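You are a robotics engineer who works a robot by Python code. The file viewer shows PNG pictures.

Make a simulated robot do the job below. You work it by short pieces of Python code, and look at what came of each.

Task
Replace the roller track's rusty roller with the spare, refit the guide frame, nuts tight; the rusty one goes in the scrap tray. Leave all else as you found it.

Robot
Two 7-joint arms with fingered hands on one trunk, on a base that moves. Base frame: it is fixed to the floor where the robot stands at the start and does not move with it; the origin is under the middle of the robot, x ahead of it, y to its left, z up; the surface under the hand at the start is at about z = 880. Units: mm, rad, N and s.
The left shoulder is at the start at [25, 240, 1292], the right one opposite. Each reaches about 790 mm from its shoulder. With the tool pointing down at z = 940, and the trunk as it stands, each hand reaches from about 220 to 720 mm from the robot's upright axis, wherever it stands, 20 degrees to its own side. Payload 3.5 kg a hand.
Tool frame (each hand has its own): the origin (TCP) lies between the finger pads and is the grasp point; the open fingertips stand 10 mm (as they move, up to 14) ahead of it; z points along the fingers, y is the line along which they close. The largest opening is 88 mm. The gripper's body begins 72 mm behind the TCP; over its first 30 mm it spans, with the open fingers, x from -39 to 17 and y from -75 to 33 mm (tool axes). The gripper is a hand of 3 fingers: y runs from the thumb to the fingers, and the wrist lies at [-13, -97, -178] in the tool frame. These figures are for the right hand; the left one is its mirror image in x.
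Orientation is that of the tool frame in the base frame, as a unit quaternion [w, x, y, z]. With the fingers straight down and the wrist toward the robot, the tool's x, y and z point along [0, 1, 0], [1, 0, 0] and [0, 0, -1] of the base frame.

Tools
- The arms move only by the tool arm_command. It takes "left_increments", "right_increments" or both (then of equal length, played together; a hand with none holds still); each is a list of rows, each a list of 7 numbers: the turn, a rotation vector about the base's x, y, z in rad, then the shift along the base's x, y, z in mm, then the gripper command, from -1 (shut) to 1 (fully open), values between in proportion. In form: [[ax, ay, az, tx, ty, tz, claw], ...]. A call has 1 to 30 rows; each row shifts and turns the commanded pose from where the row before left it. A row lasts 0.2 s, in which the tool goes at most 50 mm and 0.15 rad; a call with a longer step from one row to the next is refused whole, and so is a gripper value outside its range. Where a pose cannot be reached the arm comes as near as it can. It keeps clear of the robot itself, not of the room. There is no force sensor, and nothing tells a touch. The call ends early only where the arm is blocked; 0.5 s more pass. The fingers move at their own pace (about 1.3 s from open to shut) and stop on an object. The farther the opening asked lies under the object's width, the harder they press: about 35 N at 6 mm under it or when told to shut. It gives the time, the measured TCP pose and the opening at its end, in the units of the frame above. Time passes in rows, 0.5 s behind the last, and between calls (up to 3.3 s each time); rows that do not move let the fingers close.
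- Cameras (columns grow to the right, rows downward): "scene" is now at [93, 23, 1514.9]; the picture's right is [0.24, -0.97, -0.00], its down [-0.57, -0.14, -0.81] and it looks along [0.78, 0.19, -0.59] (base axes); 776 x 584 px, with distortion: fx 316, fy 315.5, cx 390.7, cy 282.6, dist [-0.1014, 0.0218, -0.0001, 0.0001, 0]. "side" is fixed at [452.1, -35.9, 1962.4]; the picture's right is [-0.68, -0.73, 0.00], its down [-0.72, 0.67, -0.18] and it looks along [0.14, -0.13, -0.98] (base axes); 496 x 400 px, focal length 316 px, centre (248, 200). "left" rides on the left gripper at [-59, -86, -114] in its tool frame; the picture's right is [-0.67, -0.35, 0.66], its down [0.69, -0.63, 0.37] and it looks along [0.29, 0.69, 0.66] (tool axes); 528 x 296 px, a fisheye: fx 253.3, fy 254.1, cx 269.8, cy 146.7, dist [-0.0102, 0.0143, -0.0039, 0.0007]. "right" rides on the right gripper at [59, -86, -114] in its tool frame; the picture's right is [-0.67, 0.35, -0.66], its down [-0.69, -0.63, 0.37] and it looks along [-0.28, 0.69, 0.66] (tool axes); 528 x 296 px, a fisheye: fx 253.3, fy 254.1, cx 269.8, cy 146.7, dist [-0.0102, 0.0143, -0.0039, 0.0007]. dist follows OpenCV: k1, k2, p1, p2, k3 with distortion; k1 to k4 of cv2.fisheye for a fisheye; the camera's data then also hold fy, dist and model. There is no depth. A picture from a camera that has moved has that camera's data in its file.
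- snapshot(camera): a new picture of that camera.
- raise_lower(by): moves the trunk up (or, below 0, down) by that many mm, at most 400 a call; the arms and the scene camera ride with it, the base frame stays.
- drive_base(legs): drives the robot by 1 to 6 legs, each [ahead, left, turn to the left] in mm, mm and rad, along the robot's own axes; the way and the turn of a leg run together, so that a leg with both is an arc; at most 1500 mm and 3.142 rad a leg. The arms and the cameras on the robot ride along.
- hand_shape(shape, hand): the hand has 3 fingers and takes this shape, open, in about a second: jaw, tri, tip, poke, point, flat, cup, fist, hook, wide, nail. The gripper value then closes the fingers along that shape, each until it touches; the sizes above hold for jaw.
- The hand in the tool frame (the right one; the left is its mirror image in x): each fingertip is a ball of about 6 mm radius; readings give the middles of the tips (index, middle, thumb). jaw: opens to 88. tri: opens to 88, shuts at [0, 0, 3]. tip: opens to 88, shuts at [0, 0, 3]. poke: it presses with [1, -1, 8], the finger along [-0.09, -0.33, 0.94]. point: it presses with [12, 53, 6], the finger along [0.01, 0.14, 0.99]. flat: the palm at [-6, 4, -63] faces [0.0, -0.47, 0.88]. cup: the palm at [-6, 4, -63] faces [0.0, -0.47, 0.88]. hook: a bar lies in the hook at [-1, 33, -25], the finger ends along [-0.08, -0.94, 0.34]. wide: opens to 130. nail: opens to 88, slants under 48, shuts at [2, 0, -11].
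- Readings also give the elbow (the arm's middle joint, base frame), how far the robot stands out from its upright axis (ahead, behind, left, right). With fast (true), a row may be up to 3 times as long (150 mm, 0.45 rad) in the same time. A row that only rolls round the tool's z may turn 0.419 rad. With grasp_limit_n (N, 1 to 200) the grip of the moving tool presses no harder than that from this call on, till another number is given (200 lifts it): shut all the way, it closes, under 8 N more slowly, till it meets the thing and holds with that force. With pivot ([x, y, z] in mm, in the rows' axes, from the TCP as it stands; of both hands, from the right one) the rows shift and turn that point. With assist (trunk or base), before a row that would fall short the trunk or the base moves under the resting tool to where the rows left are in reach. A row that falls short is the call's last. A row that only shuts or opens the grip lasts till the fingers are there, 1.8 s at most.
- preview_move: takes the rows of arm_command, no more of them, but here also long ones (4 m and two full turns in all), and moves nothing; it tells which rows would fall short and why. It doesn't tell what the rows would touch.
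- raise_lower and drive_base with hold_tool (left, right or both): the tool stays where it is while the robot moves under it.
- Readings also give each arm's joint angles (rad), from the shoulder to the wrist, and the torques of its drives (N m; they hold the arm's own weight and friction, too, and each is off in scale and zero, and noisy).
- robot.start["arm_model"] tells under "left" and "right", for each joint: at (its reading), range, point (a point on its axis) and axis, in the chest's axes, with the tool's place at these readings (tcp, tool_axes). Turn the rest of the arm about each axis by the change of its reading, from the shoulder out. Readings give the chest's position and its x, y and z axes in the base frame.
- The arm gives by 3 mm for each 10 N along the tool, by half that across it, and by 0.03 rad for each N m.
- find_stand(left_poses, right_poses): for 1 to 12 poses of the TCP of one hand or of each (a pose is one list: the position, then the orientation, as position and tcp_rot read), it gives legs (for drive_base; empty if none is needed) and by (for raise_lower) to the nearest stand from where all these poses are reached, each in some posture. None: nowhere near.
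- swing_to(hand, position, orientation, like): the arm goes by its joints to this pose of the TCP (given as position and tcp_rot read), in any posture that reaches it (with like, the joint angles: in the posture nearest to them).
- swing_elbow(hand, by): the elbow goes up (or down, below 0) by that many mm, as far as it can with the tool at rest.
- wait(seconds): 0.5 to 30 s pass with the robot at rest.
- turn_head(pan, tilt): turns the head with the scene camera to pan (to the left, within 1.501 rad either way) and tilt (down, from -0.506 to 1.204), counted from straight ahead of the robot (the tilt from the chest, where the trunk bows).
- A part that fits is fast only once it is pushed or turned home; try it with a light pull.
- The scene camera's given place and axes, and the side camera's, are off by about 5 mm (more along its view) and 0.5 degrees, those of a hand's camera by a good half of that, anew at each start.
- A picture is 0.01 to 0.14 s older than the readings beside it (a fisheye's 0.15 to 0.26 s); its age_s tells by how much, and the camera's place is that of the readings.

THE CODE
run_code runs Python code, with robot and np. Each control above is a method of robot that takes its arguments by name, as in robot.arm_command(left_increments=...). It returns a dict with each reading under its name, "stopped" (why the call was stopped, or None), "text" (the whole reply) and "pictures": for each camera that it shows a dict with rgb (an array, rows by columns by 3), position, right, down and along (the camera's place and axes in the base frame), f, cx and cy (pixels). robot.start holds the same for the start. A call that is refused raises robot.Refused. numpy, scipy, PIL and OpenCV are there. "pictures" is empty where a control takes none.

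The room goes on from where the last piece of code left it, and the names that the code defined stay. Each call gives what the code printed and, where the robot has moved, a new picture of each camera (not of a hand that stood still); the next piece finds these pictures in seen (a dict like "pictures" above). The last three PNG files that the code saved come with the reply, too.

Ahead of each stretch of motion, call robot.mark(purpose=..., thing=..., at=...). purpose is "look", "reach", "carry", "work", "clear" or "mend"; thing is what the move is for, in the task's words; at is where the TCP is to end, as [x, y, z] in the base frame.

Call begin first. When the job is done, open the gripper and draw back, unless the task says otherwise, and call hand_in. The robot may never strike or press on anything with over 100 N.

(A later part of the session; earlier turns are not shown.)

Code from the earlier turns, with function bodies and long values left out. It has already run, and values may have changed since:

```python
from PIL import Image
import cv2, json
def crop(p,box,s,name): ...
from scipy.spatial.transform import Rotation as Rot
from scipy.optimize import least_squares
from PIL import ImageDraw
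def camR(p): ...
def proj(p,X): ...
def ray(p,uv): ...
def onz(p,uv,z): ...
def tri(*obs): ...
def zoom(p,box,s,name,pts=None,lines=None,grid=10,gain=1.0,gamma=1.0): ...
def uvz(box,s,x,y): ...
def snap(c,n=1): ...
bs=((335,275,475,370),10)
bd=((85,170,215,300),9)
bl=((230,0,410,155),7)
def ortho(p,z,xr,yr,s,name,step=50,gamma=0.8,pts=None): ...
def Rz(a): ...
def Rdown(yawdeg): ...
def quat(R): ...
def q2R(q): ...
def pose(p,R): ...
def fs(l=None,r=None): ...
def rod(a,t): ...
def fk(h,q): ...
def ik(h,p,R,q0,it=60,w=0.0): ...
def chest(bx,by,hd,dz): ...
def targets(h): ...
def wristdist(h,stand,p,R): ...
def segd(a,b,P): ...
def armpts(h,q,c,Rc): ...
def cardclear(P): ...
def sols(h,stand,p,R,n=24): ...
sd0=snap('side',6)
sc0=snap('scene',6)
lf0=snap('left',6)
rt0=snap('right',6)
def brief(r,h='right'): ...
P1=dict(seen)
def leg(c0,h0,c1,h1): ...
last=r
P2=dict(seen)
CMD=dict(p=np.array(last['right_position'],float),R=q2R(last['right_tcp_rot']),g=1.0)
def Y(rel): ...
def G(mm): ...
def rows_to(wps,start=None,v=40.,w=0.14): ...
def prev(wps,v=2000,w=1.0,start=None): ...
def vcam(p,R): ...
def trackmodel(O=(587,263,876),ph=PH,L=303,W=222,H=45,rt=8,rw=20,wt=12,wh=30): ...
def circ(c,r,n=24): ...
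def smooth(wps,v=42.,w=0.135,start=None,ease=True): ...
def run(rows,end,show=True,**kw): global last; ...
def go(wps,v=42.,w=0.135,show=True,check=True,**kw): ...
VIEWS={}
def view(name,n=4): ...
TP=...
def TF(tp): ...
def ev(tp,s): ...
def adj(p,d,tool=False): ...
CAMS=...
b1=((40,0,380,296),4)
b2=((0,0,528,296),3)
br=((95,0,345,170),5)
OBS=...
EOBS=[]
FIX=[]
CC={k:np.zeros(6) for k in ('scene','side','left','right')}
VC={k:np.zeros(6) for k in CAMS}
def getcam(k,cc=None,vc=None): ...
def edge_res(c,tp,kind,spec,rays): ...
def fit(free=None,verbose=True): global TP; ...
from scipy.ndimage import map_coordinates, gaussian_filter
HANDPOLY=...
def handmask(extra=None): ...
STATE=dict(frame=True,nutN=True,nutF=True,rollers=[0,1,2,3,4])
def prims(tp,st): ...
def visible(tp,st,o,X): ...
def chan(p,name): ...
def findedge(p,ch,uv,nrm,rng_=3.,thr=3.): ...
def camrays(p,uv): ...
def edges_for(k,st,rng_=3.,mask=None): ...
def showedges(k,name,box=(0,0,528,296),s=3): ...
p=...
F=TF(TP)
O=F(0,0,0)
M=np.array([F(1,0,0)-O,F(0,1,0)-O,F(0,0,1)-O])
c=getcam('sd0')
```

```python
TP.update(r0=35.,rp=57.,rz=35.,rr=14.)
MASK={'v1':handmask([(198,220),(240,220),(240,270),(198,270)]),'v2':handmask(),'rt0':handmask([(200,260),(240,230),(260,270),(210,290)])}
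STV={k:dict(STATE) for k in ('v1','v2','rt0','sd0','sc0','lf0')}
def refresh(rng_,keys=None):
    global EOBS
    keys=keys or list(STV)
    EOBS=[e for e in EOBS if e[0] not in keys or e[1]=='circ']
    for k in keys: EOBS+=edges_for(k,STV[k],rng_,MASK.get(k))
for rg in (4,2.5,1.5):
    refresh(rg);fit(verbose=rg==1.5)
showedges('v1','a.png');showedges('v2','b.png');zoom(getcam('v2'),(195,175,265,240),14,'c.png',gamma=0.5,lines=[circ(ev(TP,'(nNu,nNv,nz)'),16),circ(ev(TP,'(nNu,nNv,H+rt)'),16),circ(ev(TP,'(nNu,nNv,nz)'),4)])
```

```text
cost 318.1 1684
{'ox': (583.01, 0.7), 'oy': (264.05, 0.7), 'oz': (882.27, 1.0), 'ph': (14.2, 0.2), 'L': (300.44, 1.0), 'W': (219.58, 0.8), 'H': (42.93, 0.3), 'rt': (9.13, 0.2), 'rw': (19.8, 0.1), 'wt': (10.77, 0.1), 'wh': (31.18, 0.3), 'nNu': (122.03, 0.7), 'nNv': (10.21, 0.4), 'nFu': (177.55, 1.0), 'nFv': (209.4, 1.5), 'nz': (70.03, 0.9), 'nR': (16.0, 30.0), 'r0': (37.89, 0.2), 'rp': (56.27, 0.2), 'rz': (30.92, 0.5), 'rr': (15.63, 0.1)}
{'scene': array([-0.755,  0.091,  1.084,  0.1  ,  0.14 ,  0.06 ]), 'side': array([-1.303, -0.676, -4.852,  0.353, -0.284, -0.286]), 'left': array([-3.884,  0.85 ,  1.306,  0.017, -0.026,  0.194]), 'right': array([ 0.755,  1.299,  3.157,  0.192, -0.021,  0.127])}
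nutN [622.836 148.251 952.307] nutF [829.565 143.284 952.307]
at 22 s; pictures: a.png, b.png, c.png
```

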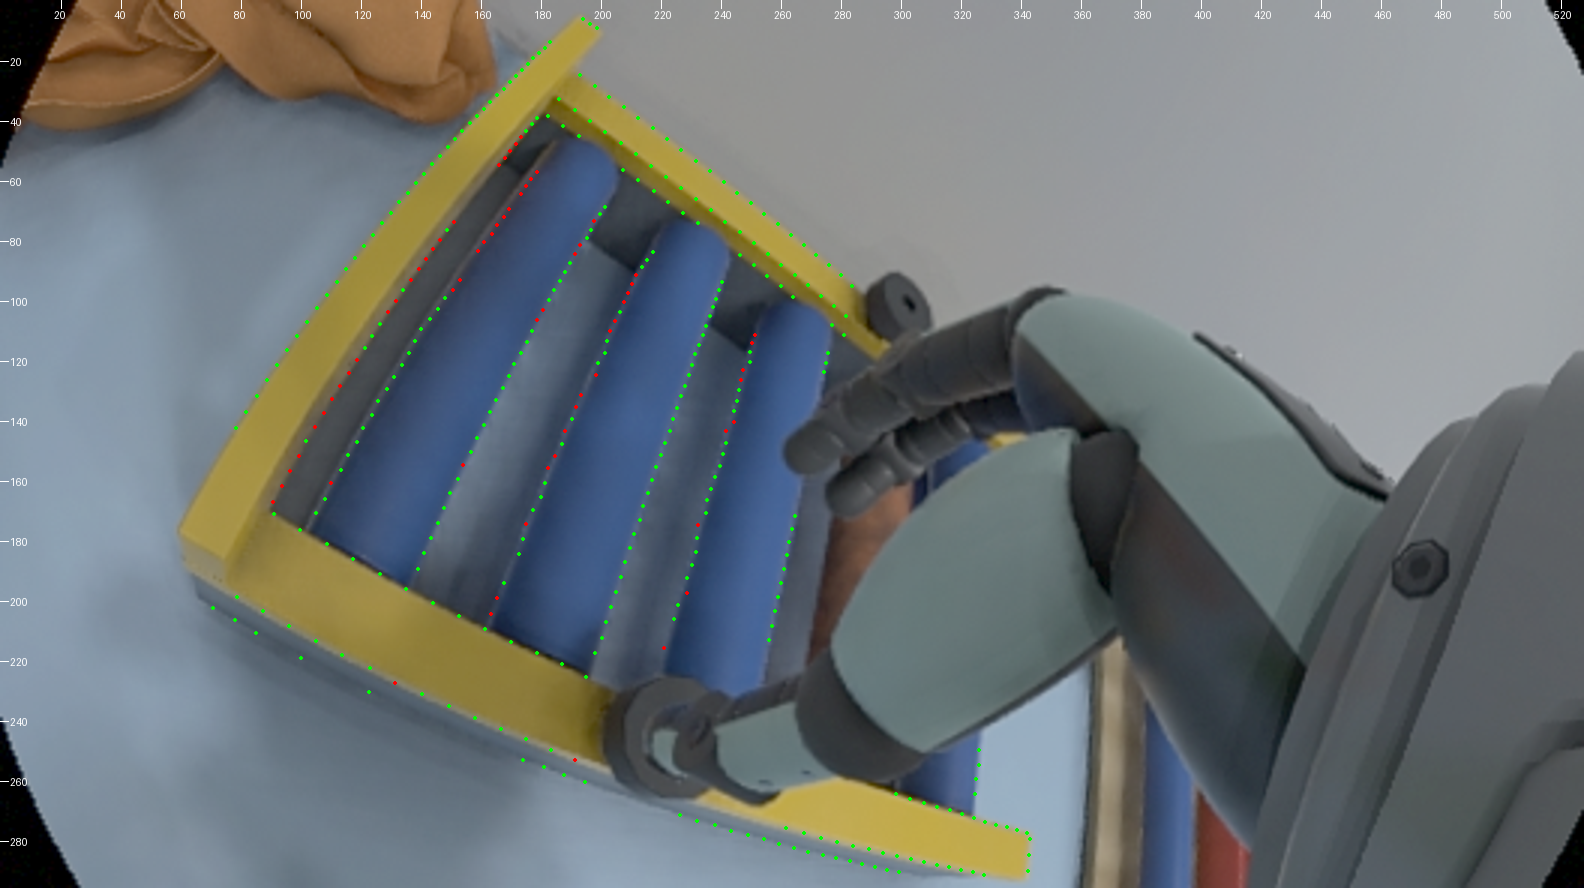

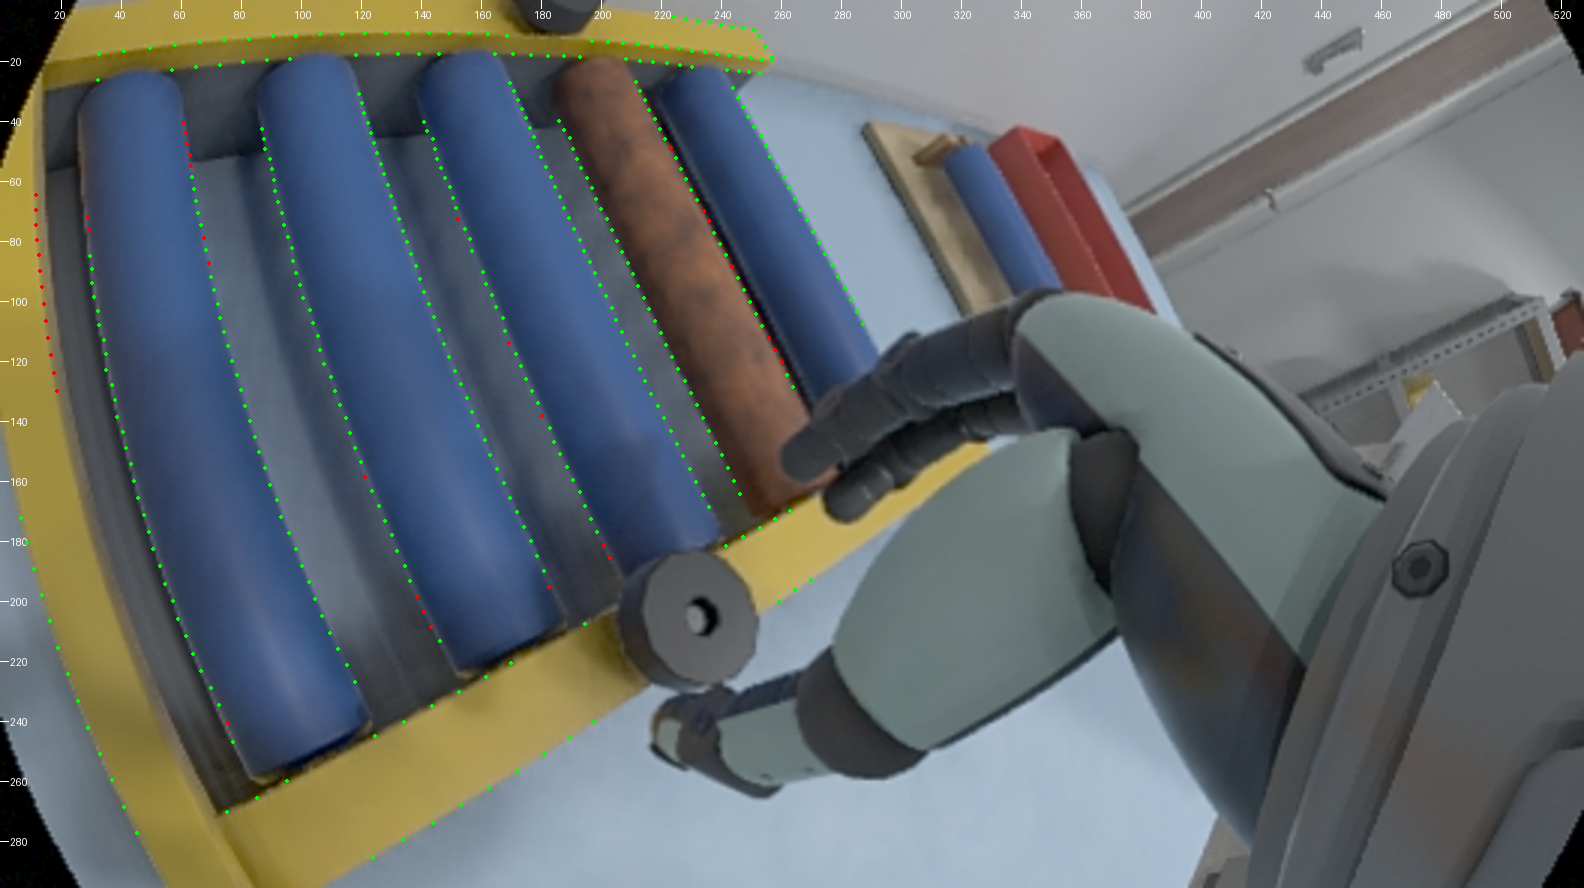

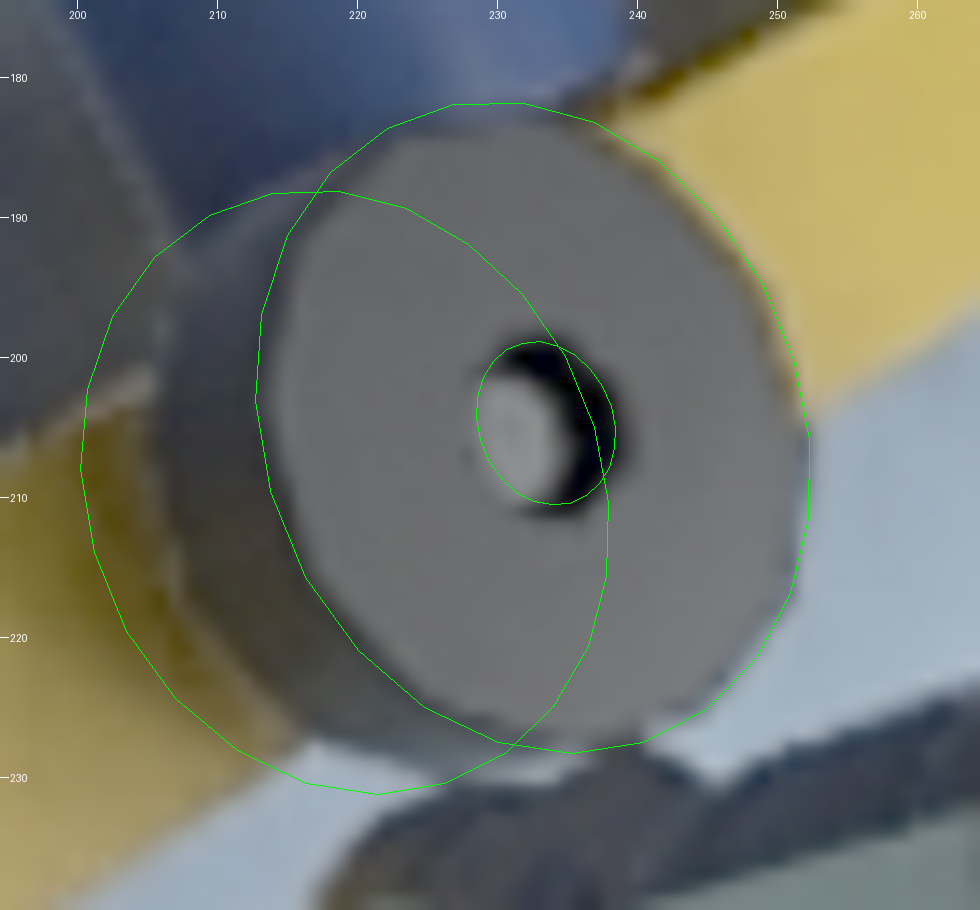

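```python
def nutlines(which,dz=0,h=12,R=15.3):
    c=ev(TP,f'({which}u,{which}v,nz)')+[0,0,dz];return [circ(c,R),circ(c-[0,0,h],R),circ(c,4)]
def multi(items,name,cols=2):
    ims=[]
    for it in items:
        zoom(*it[:3],'/tmp/t.png',**it[3]);ims.append(Image.open('/tmp/t.png').copy())
    w=max(i.width for i in ims);h=max(i.height for i in ims);out=Image.new('RGB',(w*cols,h*((len(ims)+cols-1)//cols)))
    for j,i in enumerate(ims): out.paste(i,((j%cols)*w,(j//cols)*h))
    out.save(name)
def around(c,X,r):
    u,v=proj(c,X)[0].round().astype(int);return (int(u-r),int(v-r),int(u+r),int(v+r))
its=[]
for k,w,r_ in (('v1','nF',20),('lf0','nN',20),('lf0','nF',20),('v2','nF',20),('v1','nN',40),('rt0','nN',20)):
    c=getcam(k);its.append((c,around(c,ev(TP,f'({w}u,{w}v,nz-8)'),r_),240/r_,dict(lines=nutlines(w),gamma=0.5)))
multi(its,'a.png',3)
```

```text
at 22 s; pictures: t.png, a.png
```

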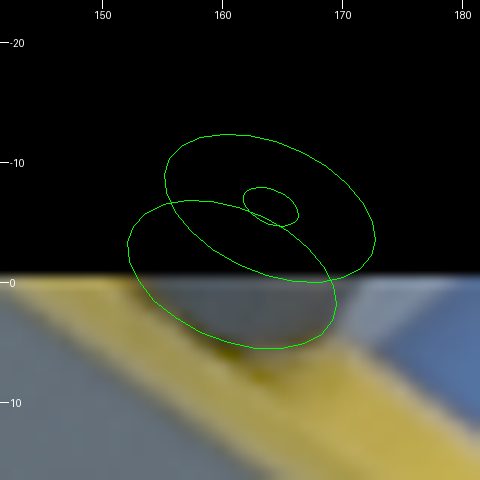

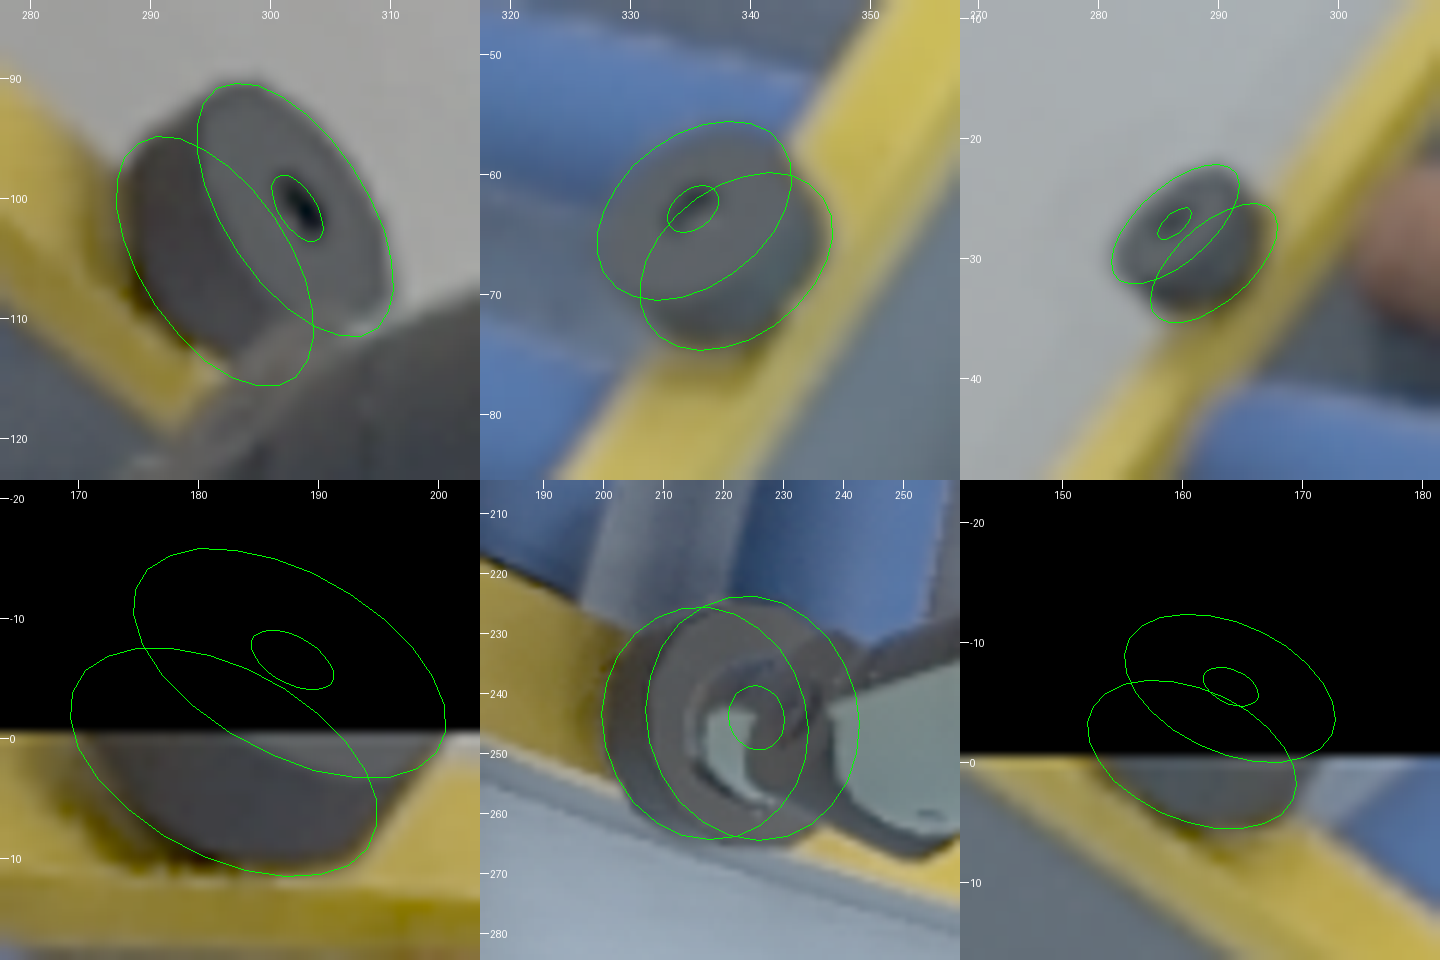

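```python
OFF=np.array([1.7,-0.7,0.2])
NT=np.array([-1.5,0,0])   # nut's axis in the tool frame
def at_nut(c,z,yaw): 
    R=Y(yaw);return np.array([c[0],c[1],z])-R@NT-OFF
cN=np.array([622.6,147.9]);cF=np.array([829.4,143.1]);ZG=948.5
robot.mark(purpose='reach',thing='near nut',at=[cN[0],cN[1],ZG])
r=go([(at_nut(cN,ZG,-65),Y(-65),G(46))],v=14)
def addview(k,st=None,mask=None,n=4):
    p=view(k,n);CAMS[k]=(p,'right');VC[k]=np.zeros(6);return p
p=addview('v3');c=getcam('v3')
zoom(c,(190,130,330,270),7,'a.png',gamma=0.5,lines=nutlines('nN',R=15),pts=p['tcp']+p['tips']@p['R'].T)
```

```text
t 23.0 stopped None pos [624.5, 148.1, 949.9] gap 45.6
 yaw(rel) -65.04 z axis [ 0.001 -0.004 -1.   ] elbow [346.8, 55.8, 1007.3]
 q [0.288, 0.054, 0.955, 1.922, 0.143, -2.587, 2.246] tau [5.63, 4.86, -0.59, 3.67, -0.33, -0.04, 0.03]
 tips [[5.2, 29.6, 3.5], [-9.2, 29.4, 2.7], [0.0, -29.2, 2.4]] base [76.6, -73.0, 1.604] chest [77.8, -93.7, 1290.1]
 cmd [622.061 149.55  948.3  ] err [ 2.439 -1.45   1.6  ] [-0.216 -0.077 -0.039]
at 23 s; pictures: scene, right, side, a.png
```

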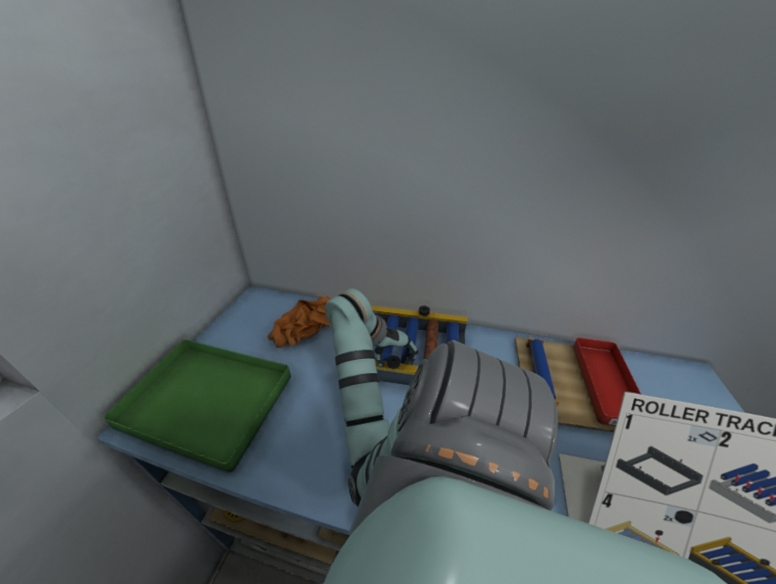

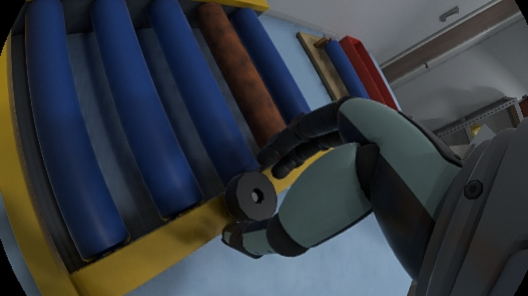

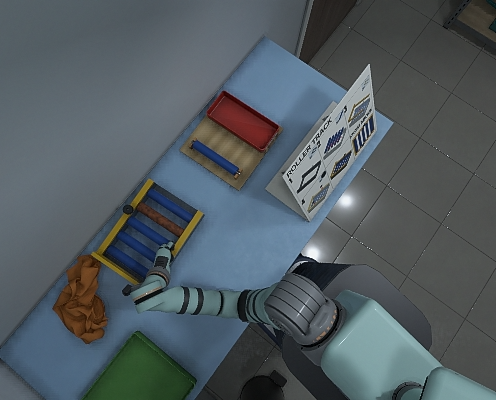

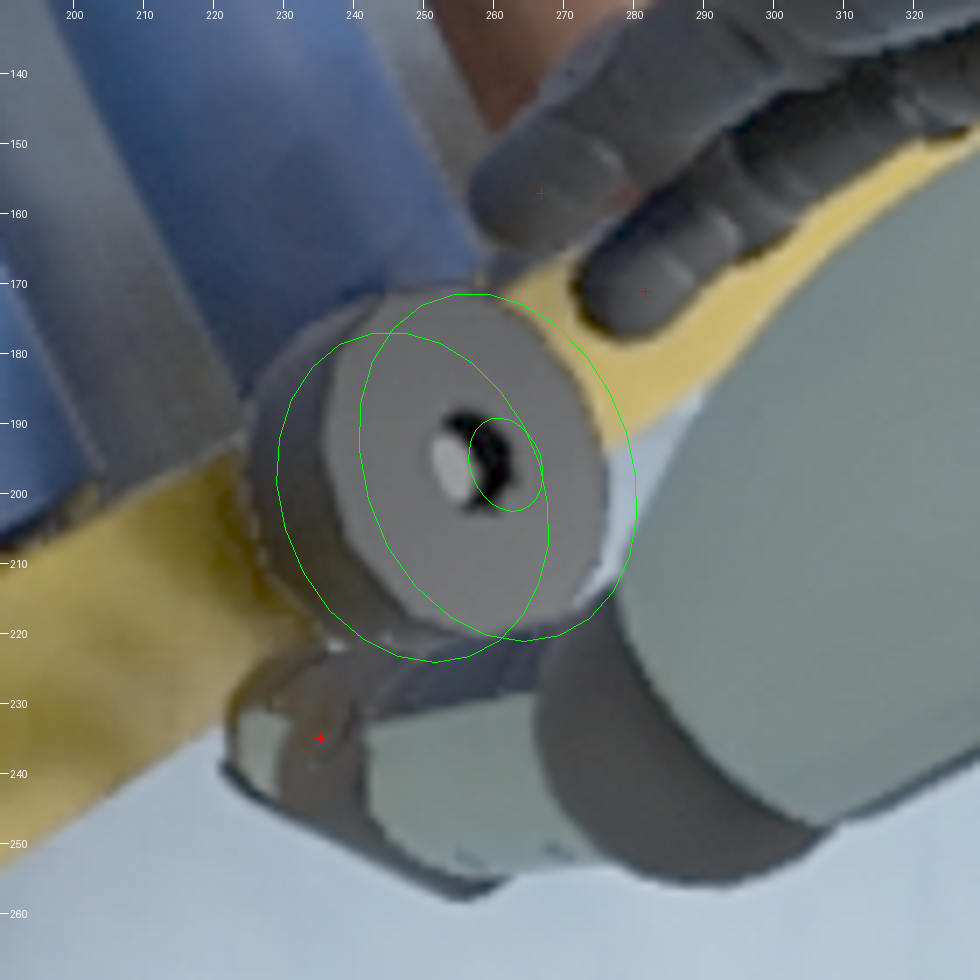

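```python
r=robot.snapshot(camera='right');print(r.keys(),r['text']);q=r['pictures']['right']
print(q['position'],q['age_s'],VIEWS['v3']['position'],seen['right']['position'],last['pictures']['right']['position'] if last['pictures'] else None)
print(np.abs(q['rgb'].astype(int)-VIEWS['v3']['rgb']).mean())
q=snap('right',4)
zoom(adj(q,CC['right']),(190,130,330,270),7,'a.png',gamma=0.5,lines=nutlines('nN',R=15))
```

```text
dict_keys(['stopped', 'text', 'taken', 'pictures']) taken
[ 617.1  251.  1064.1] 0.207 [ 617.1  251.  1064.1] [ 617.1  251.  1064.1] None
1.7961541086541086
at 23 s; pictures: a.png
```

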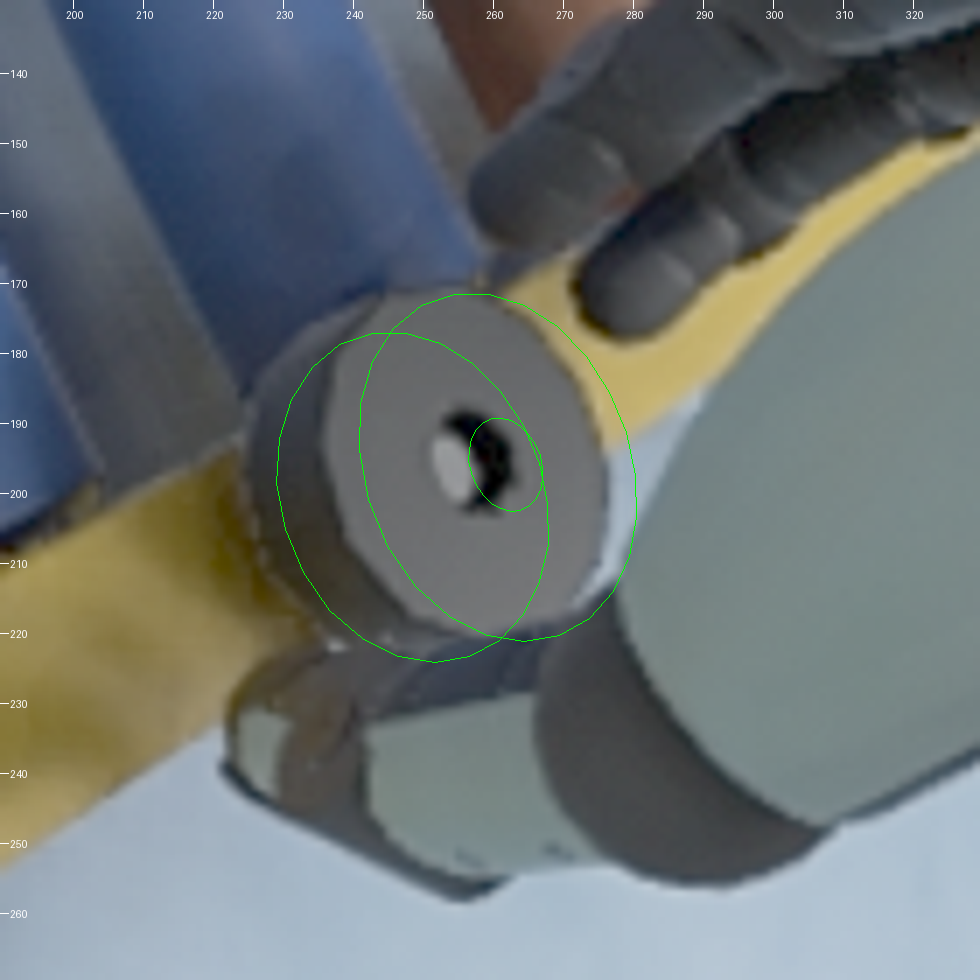

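```python
r=robot.wait(seconds=0.5);last=r;brief(r)
p=addview('v3');c=getcam('v3')
zoom(c,(190,130,330,270),7,'a.png',gamma=0.5,lines=nutlines('nN',R=15),pts=p['tcp']+p['tips']@p['R'].T)
```

```text
t 23.5 stopped None pos [624.4, 148.0, 950.0] gap 45.9
 yaw(rel) -65.04 z axis [ 0.001 -0.002 -1.   ] elbow [346.8, 55.8, 1007.3]
 q [0.288, 0.052, 0.955, 1.923, 0.143, -2.587, 2.246] tau [6.07, 5.46, -0.39, 3.96, -0.27, -0.12, 0.03]
 tips [[5.2, 29.6, 3.5], [-9.2, 29.4, 2.7], [-0.4, -29.5, 2.3]] base [76.6, -73.0, 1.604] chest [77.7, -93.7, 1290.1]
at 24 s; pictures: scene, side, a.png
```

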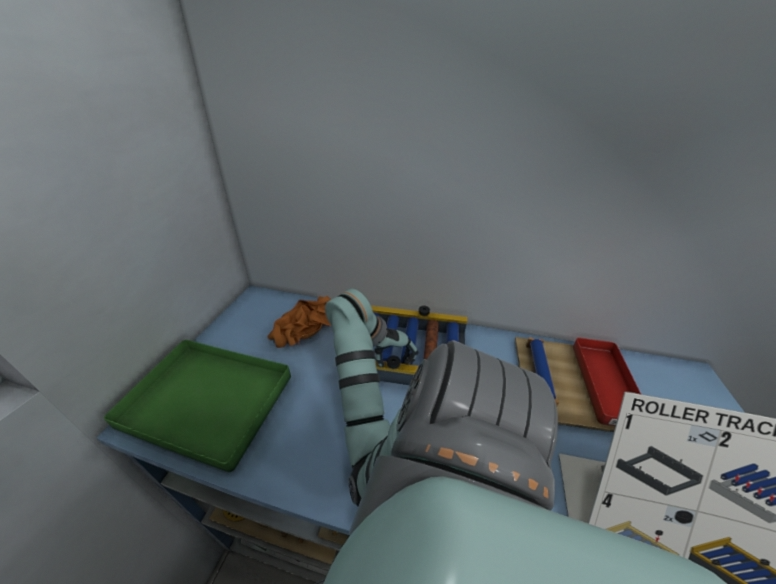

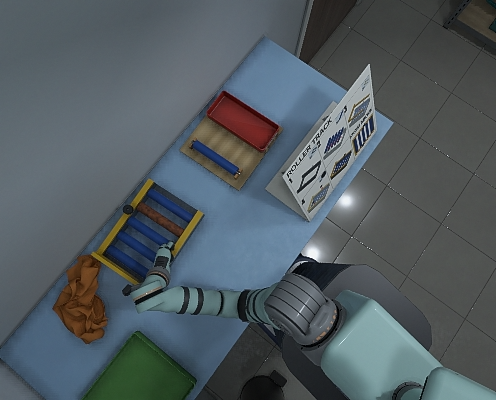

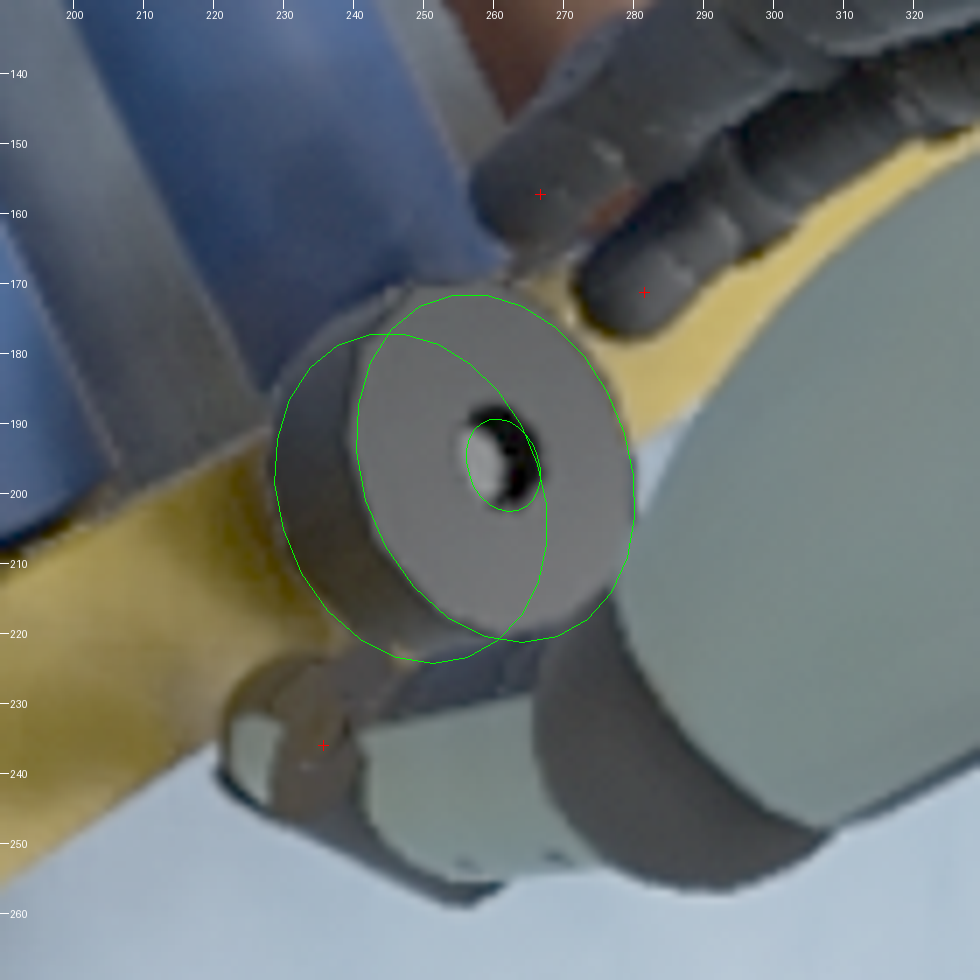

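```python
import inspect
LOOSE={'v1','v2'}
PRI={'L':(300,0.7),'W':(220,0.7)}
def fit(free=None,verbose=True):
    global TP
    keys=free or list(TP);ck=list(CC);vk=list(CAMS)
    for k in vk: VC.setdefault(k,np.zeros(6))
    T0=dict(TP)
    x0=np.r_[[TP[k] for k in keys],np.concatenate([CC[k] for k in ck]),np.concatenate([VC[k] for k in vk])]
    def un(x):
        tp=dict(TP);tp.update(zip(keys,x[:len(keys)]));i=len(keys)
        cc={k:x[i+6*j:i+6*j+6] for j,k in enumerate(ck)};i+=6*len(ck)
        vc={k:x[i+6*j:i+6*j+6] for j,k in enumerate(vk)};return tp,cc,vc
    def res(x):
        tp,cc,vc=un(x);cams={k:getcam(k,cc,vc) for k in vk};r=[]
        for k,s,uv in OBS: r.append((proj(cams[k],ev(tp,s))[0]-uv)/0.6)
        for k,X,uv,sg in FIX: r.append((proj(adj(CAMS[k][0],cc['right']),X)[0]-uv)/sg)
        for k,kind,spec,uv,rays in EOBS: r.append(edge_res(cams[k],tp,kind,spec,rays)/0.25/np.sqrt(max(1,len(uv)/3)))
        for k in ck: r.append(cc[k]/(np.array([4,4,6,.4,.4,.4]) if k in('scene','side') else np.array([2,2,3,.3,.3,.3])))
        for k in vk: r.append(vc[k]/(np.array([10,10,10,2,2,2.]) if k in LOOSE else np.array([.5,.5,.5,.1,.1,.1]) if k not in('sc0','sd0','lf0','rt0','sc1') else np.array([1.5,1.5,1.5,.15,.15,.15])))
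        r.append(np.array([(tp[k]-PRI[k][0])/PRI[k][1] if k in PRI else (tp[k]-T0[k])/30 for k in keys]))
        return np.concatenate(r)
    s=least_squares(res,x0,loss='soft_l1',f_scale=2.0,max_nfev=15)
    tp,cc,vc=un(s.x);TP=tp;CC.update({k:v.copy() for k,v in cc.items()});VC.update({k:v.copy() for k,v in vc.items()})
    sdv=np.sqrt(np.diag(np.linalg.inv(s.jac.T@s.jac)))
    if verbose:
        print('cost',round(s.cost,1),len(s.fun));print({k:(round(float(tp[k]),2),round(float(sdv[i]),1)) for i,k in enumerate(keys)});print(CC)
        print('nutN',ev(TP,'(nNu,nNv,nz)'),'nutF',ev(TP,'(nFu,nFv,nz)'))
b3=((190,130,330,270),7)
OBS.append(('v3','(nNu,nNv,nz)',uvz(*b3,499,459)))
p=VIEWS['v3']
FIX.append(('v3',p['tcp']+p['R']@p['tips'][0],uvz(*b3,528,188),1.0));FIX.append(('v3',p['tcp']+p['R']@p['tips'][1],uvz(*b3,630,284),1.0))
STV['v3']=dict(STATE);MASK['v3']=handmask([(220,165),(285,165),(285,240),(220,240)])
for rg in (4,2):
    refresh(rg);fit(verbose=rg==2)
print({k:VC[k] for k in ('v1','v2','v3')})
showedges('v3','a.png')
```

```text
cost 474.8 2120
{'ox': (583.58, 0.9), 'oy': (261.59, 1.4), 'oz': (881.08, 1.4), 'ph': (14.2, 0.2), 'L': (300.28, 0.5), 'W': (219.62, 0.4), 'H': (42.79, 0.3), 'rt': (9.06, 0.2), 'rw': (19.7, 0.1), 'wt': (8.87, 0.1), 'wh': (30.76, 0.3), 'nNu': (121.61, 0.7), 'nNv': (10.07, 0.3), 'nFu': (177.37, 0.9), 'nFv': (208.98, 1.4), 'nz': (70.04, 0.8), 'nR': (16.0, 30.0), 'r0': (37.97, 0.1), 'rp': (56.32, 0.1), 'rz': (30.28, 0.5), 'rr': (15.75, 0.0)}
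{'scene': array([1.068, 0.274, 0.965, 0.147, 0.145, 0.081]), 'side': array([-2.489, -2.213, -6.507,  0.342, -0.476, -0.259]), 'left': array([-2.874,  0.842,  2.23 , -0.067, -0.098,  0.237]), 'right': array([ 0.46 ,  2.067,  6.374,  0.129, -0.33 ,  0.191])}
nutN [623.169 146.161 951.118] nutF [829.682 140.889 951.118]
{'v1': array([ 1.392,  1.355, -1.29 ,  0.044,  0.378, -0.145]), 'v2': array([ 0.948, -0.574, -0.159,  0.022,  0.353,  0.017]), 'v3': array([ 0.092,  0.187, -0.049,  0.033, -0.092,  0.019])}
at 24 s; pictures: a.png
```

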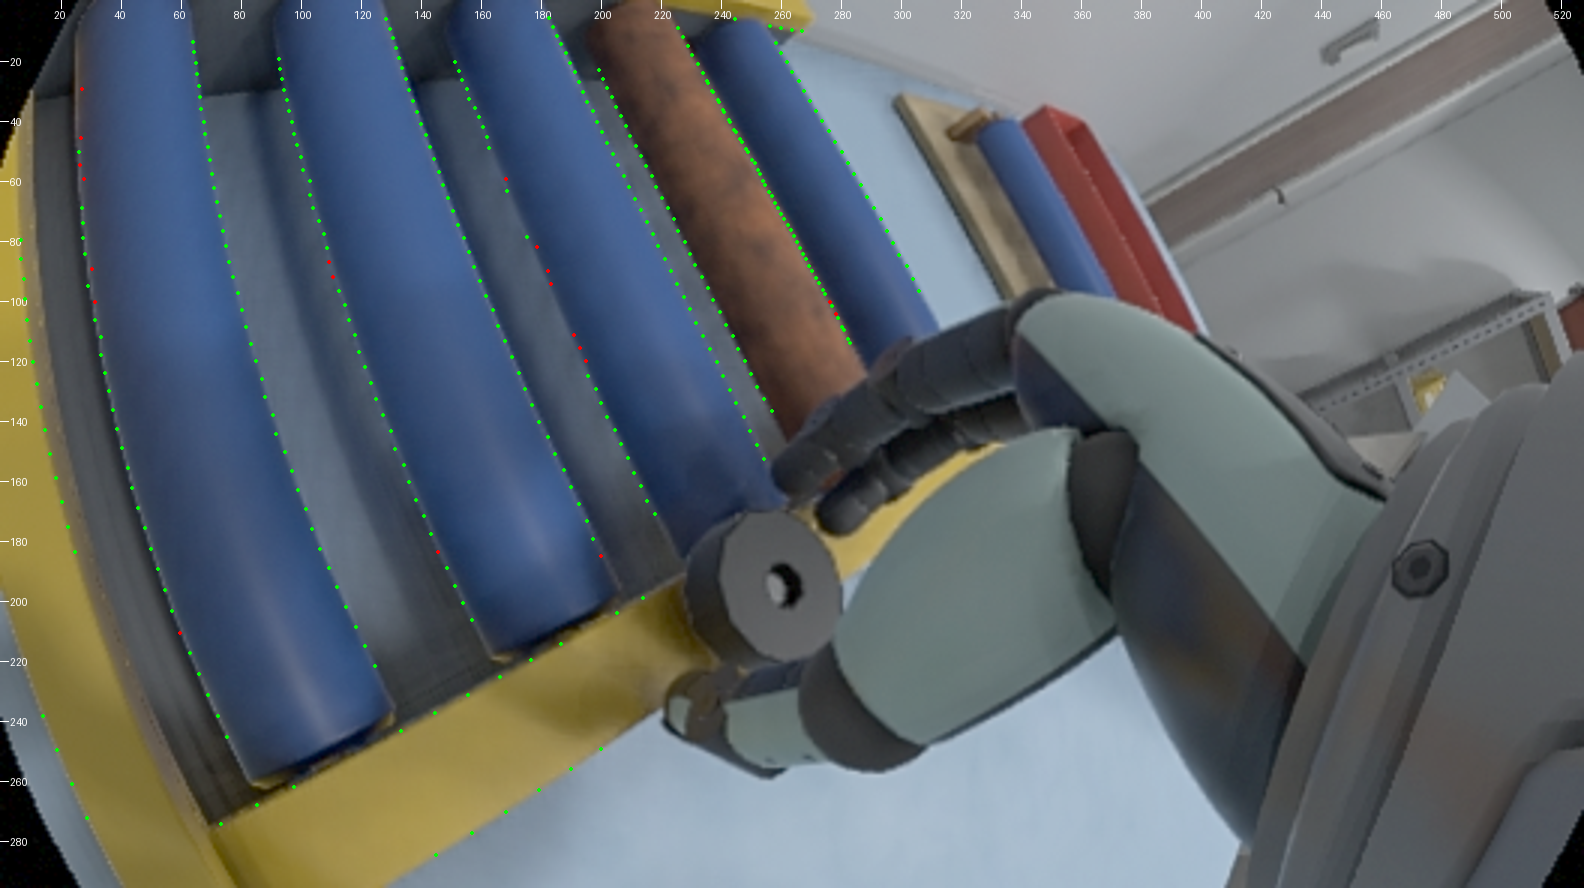

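```python
robot.mark(purpose='work',thing='near nut',at=[624,148,949])
def grip(g,n=1,show=True,dp=(0,0,0),**kw):
    rows=[[0,0,0,*[float(x) for x in dp],g]]+[[0,0,0,0,0,0,g]]*(n-1)
    return run(rows,dict(p=CMD['p']+np.array(dp),R=CMD['R'],g=g),show,**kw)
r=grip(-1,2,dp=(0,0,-0.7),grasp_limit_n=30)
p=addview('v4');c=getcam('v4')
zoom(c,(190,130,330,270),7,'a.png',gamma=0.5,lines=nutlines('nN',R=15),pts=p['tcp']+p['tips']@p['R'].T)
```

```text
t 25.2 stopped None pos [624.3, 147.4, 948.6] gap 20.8
 yaw(rel) -65.15 z axis [ 0.001 -0.002 -1.   ] elbow [347.0, 53.5, 1006.5]
 q [0.288, 0.052, 0.955, 1.922, 0.143, -2.585, 2.248] tau [5.86, 5.1, -0.1, 3.93, -0.35, -0.24, -0.03]
 tips [[8.7, 14.4, 3.3], [-9.1, 16.7, 2.8], [-0.6, -19.1, 1.4]] base [76.6, -73.0, 1.604] chest [78.3, -92.4, 1290.2]
 cmd [622.061 149.55  947.6  ] err [ 2.239 -2.15   1.   ] [-0.108 -0.039 -0.147]
at 25 s; pictures: scene, right, side, a.png
```

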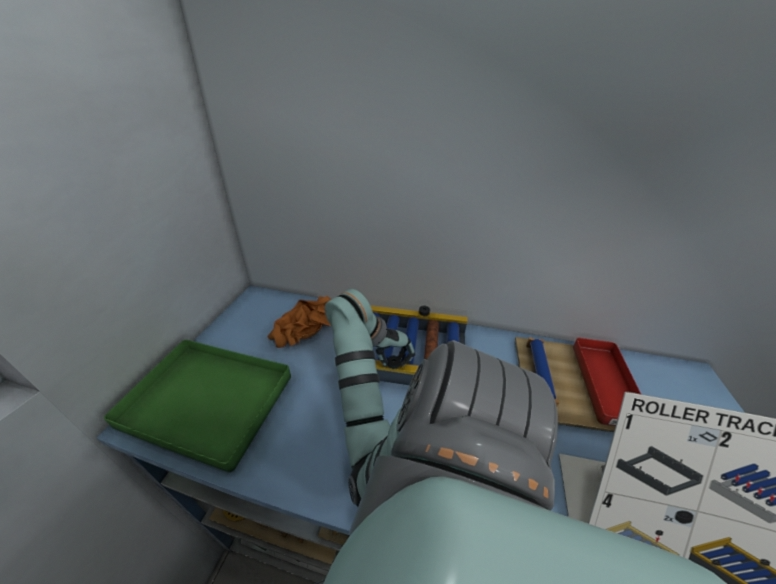

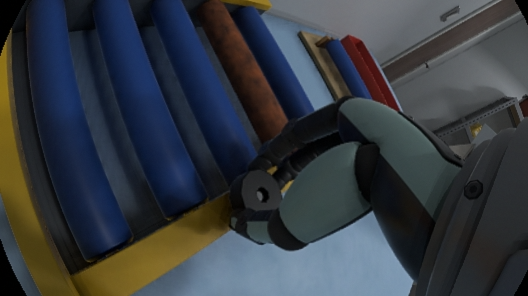

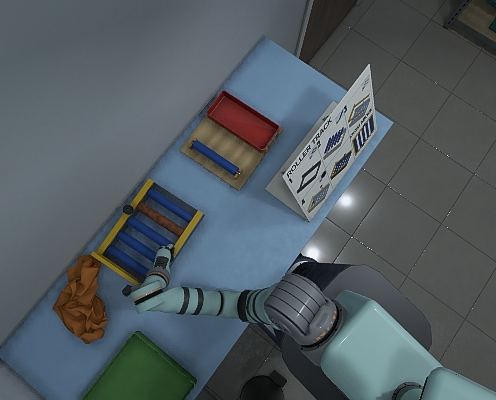

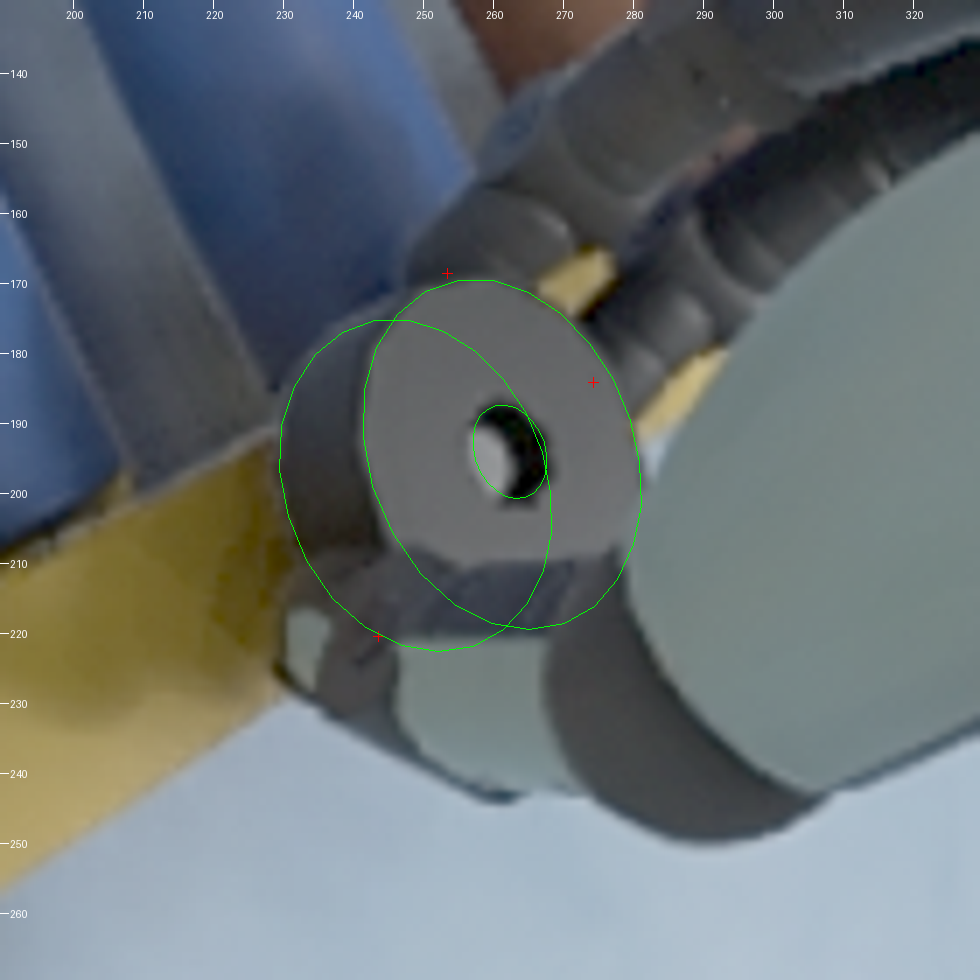

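```python
NT=np.array([-2.2,-0.6,0])
def circum(t):
    t=np.array(t)[:,:2];A=2*(t[1:]-t[0]);b=(t[1:]**2).sum(1)-(t[0]**2).sum();c=np.linalg.solve(A,b);return c,np.linalg.norm(t[0]-c)
def nutw(r):
    c,rad=circum(r['right_fingertips']);return np.array(r['right_position'])+q2R(r['right_tcp_rot'])@np.r_[c,np.mean(np.array(r['right_fingertips'])[:,2])],c,rad
def turn_rows(deg,g,w=0.2,dz=0.,start=None,ease=(0.5,)):
    s=start or CMD;a=np.radians(deg);n=int(np.ceil(abs(a)/w+1-1e-9));wt=np.ones(n)
    for i,e in enumerate(ease): wt[i]=e
    wt[-1]=0.5
    while abs(a)/wt.sum()>w+1e-9: wt=np.insert(wt,len(ease),1.)
    wt/=wt.sum()
    rows=[[0,0,float(a*x),0,0,float(dz*x),g] for x in wt]
    R1=Rz(a)@s['R'];p1=s['p']+s['R']@NT-R1@NT+[0,0,dz]
    return rows,dict(p=p1,R=R1,g=g)
piv=lambda:[float(x) for x in CMD['R']@NT]
rows,end=turn_rows(145,-1,w=0.2,dz=0.4,ease=(0.35,0.6))
print(len(rows))
try: print(robot.preview_move(right_increments=rows)['text'])
except robot.Refused as e: print(e)
try:
    r=run(rows+[[0,0,0,0,0,0,-1]],end,pivot=piv())
except robot.Refused as e:
    print('refused',e);rows,end=turn_rows(145,-1,w=0.148,dz=0.4,ease=(0.5,));r=run(rows+[[0,0,0,0,0,0,-1]],end,pivot=piv())
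print(nutw(r))
p=addview('v5');c=getcam('v5')
zoom(c,(190,130,330,270),7,'a.png',gamma=0.5,lines=nutlines('nN',R=15),pts=p['tcp']+p['tips']@p['R'].T)
```

```text
15
every row is in reach
right fingertips at the last pose, as now bent (base frame): [[615.0, 162.0, 946.0], [633.0, 165.0, 946.0], [627.0, 129.0, 947.0]]
t 28.7 stopped None pos [620.4, 146.7, 950.4] gap 19.8
 yaw(rel) 79.94 z axis [-0.004  0.004 -1.   ] elbow [528.7, -213.3, 1144.6]
 q [-0.731, 0.773, 0.63, 1.932, 1.62, -1.14, -0.166] tau [-3.76, 7.17, 5.49, 0.92, -0.22, -0.13, -0.04]
 tips [[5.1, 15.6, 3.3], [-9.1, 16.7, 2.8], [0.6, -17.9, 1.7]] base [76.5, -73.1, 1.604] chest [78.9, -94.0, 1289.7]
 cmd [617.739 149.054 948.   ] err [ 2.661 -2.354  2.4  ] [ 0.22   0.238 -0.058]
(array([623.681, 146.626, 947.786]), array([-3.276, -0.327]), np.float64(17.9954137066486))
at 29 s; pictures: scene, right, side, a.png
```

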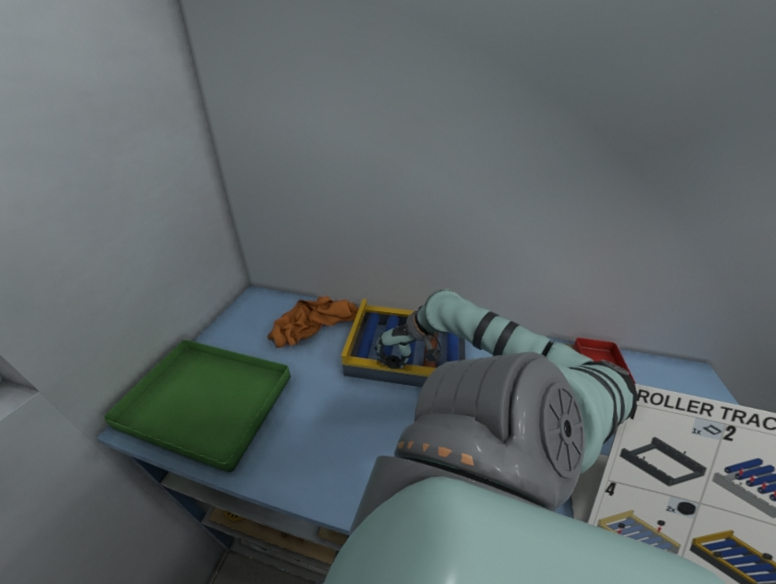

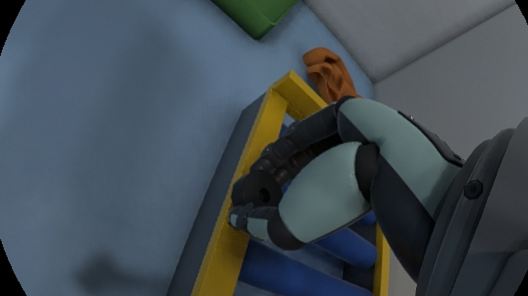

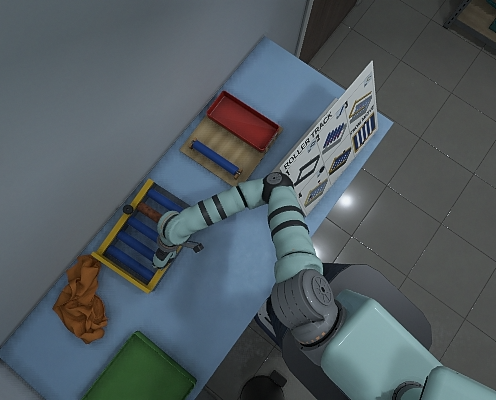

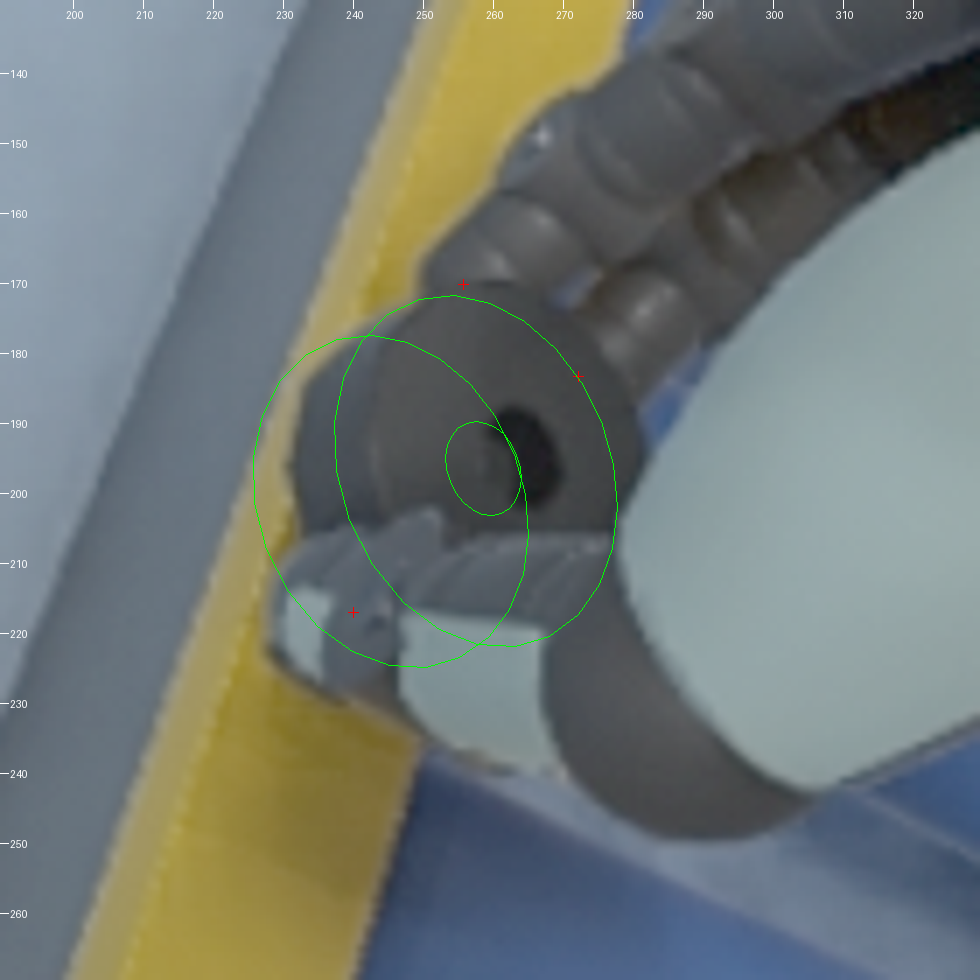

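```python
sd1=snap('side',4);sc3=snap('scene',4)
multi([(sd0,(250,50,400,240),5,dict(gamma=0.7)),(sd1,(250,50,400,240),5,dict(gamma=0.7))],'a.png')
multi([(P2['scene'],(540,330,776,584),3,dict(gamma=0.7,grid=20)),(sc3,(540,330,776,584),3,dict(gamma=0.7,grid=20))],'b.png')
```

```text
at 29 s; pictures: a.png, t.png, b.png
```

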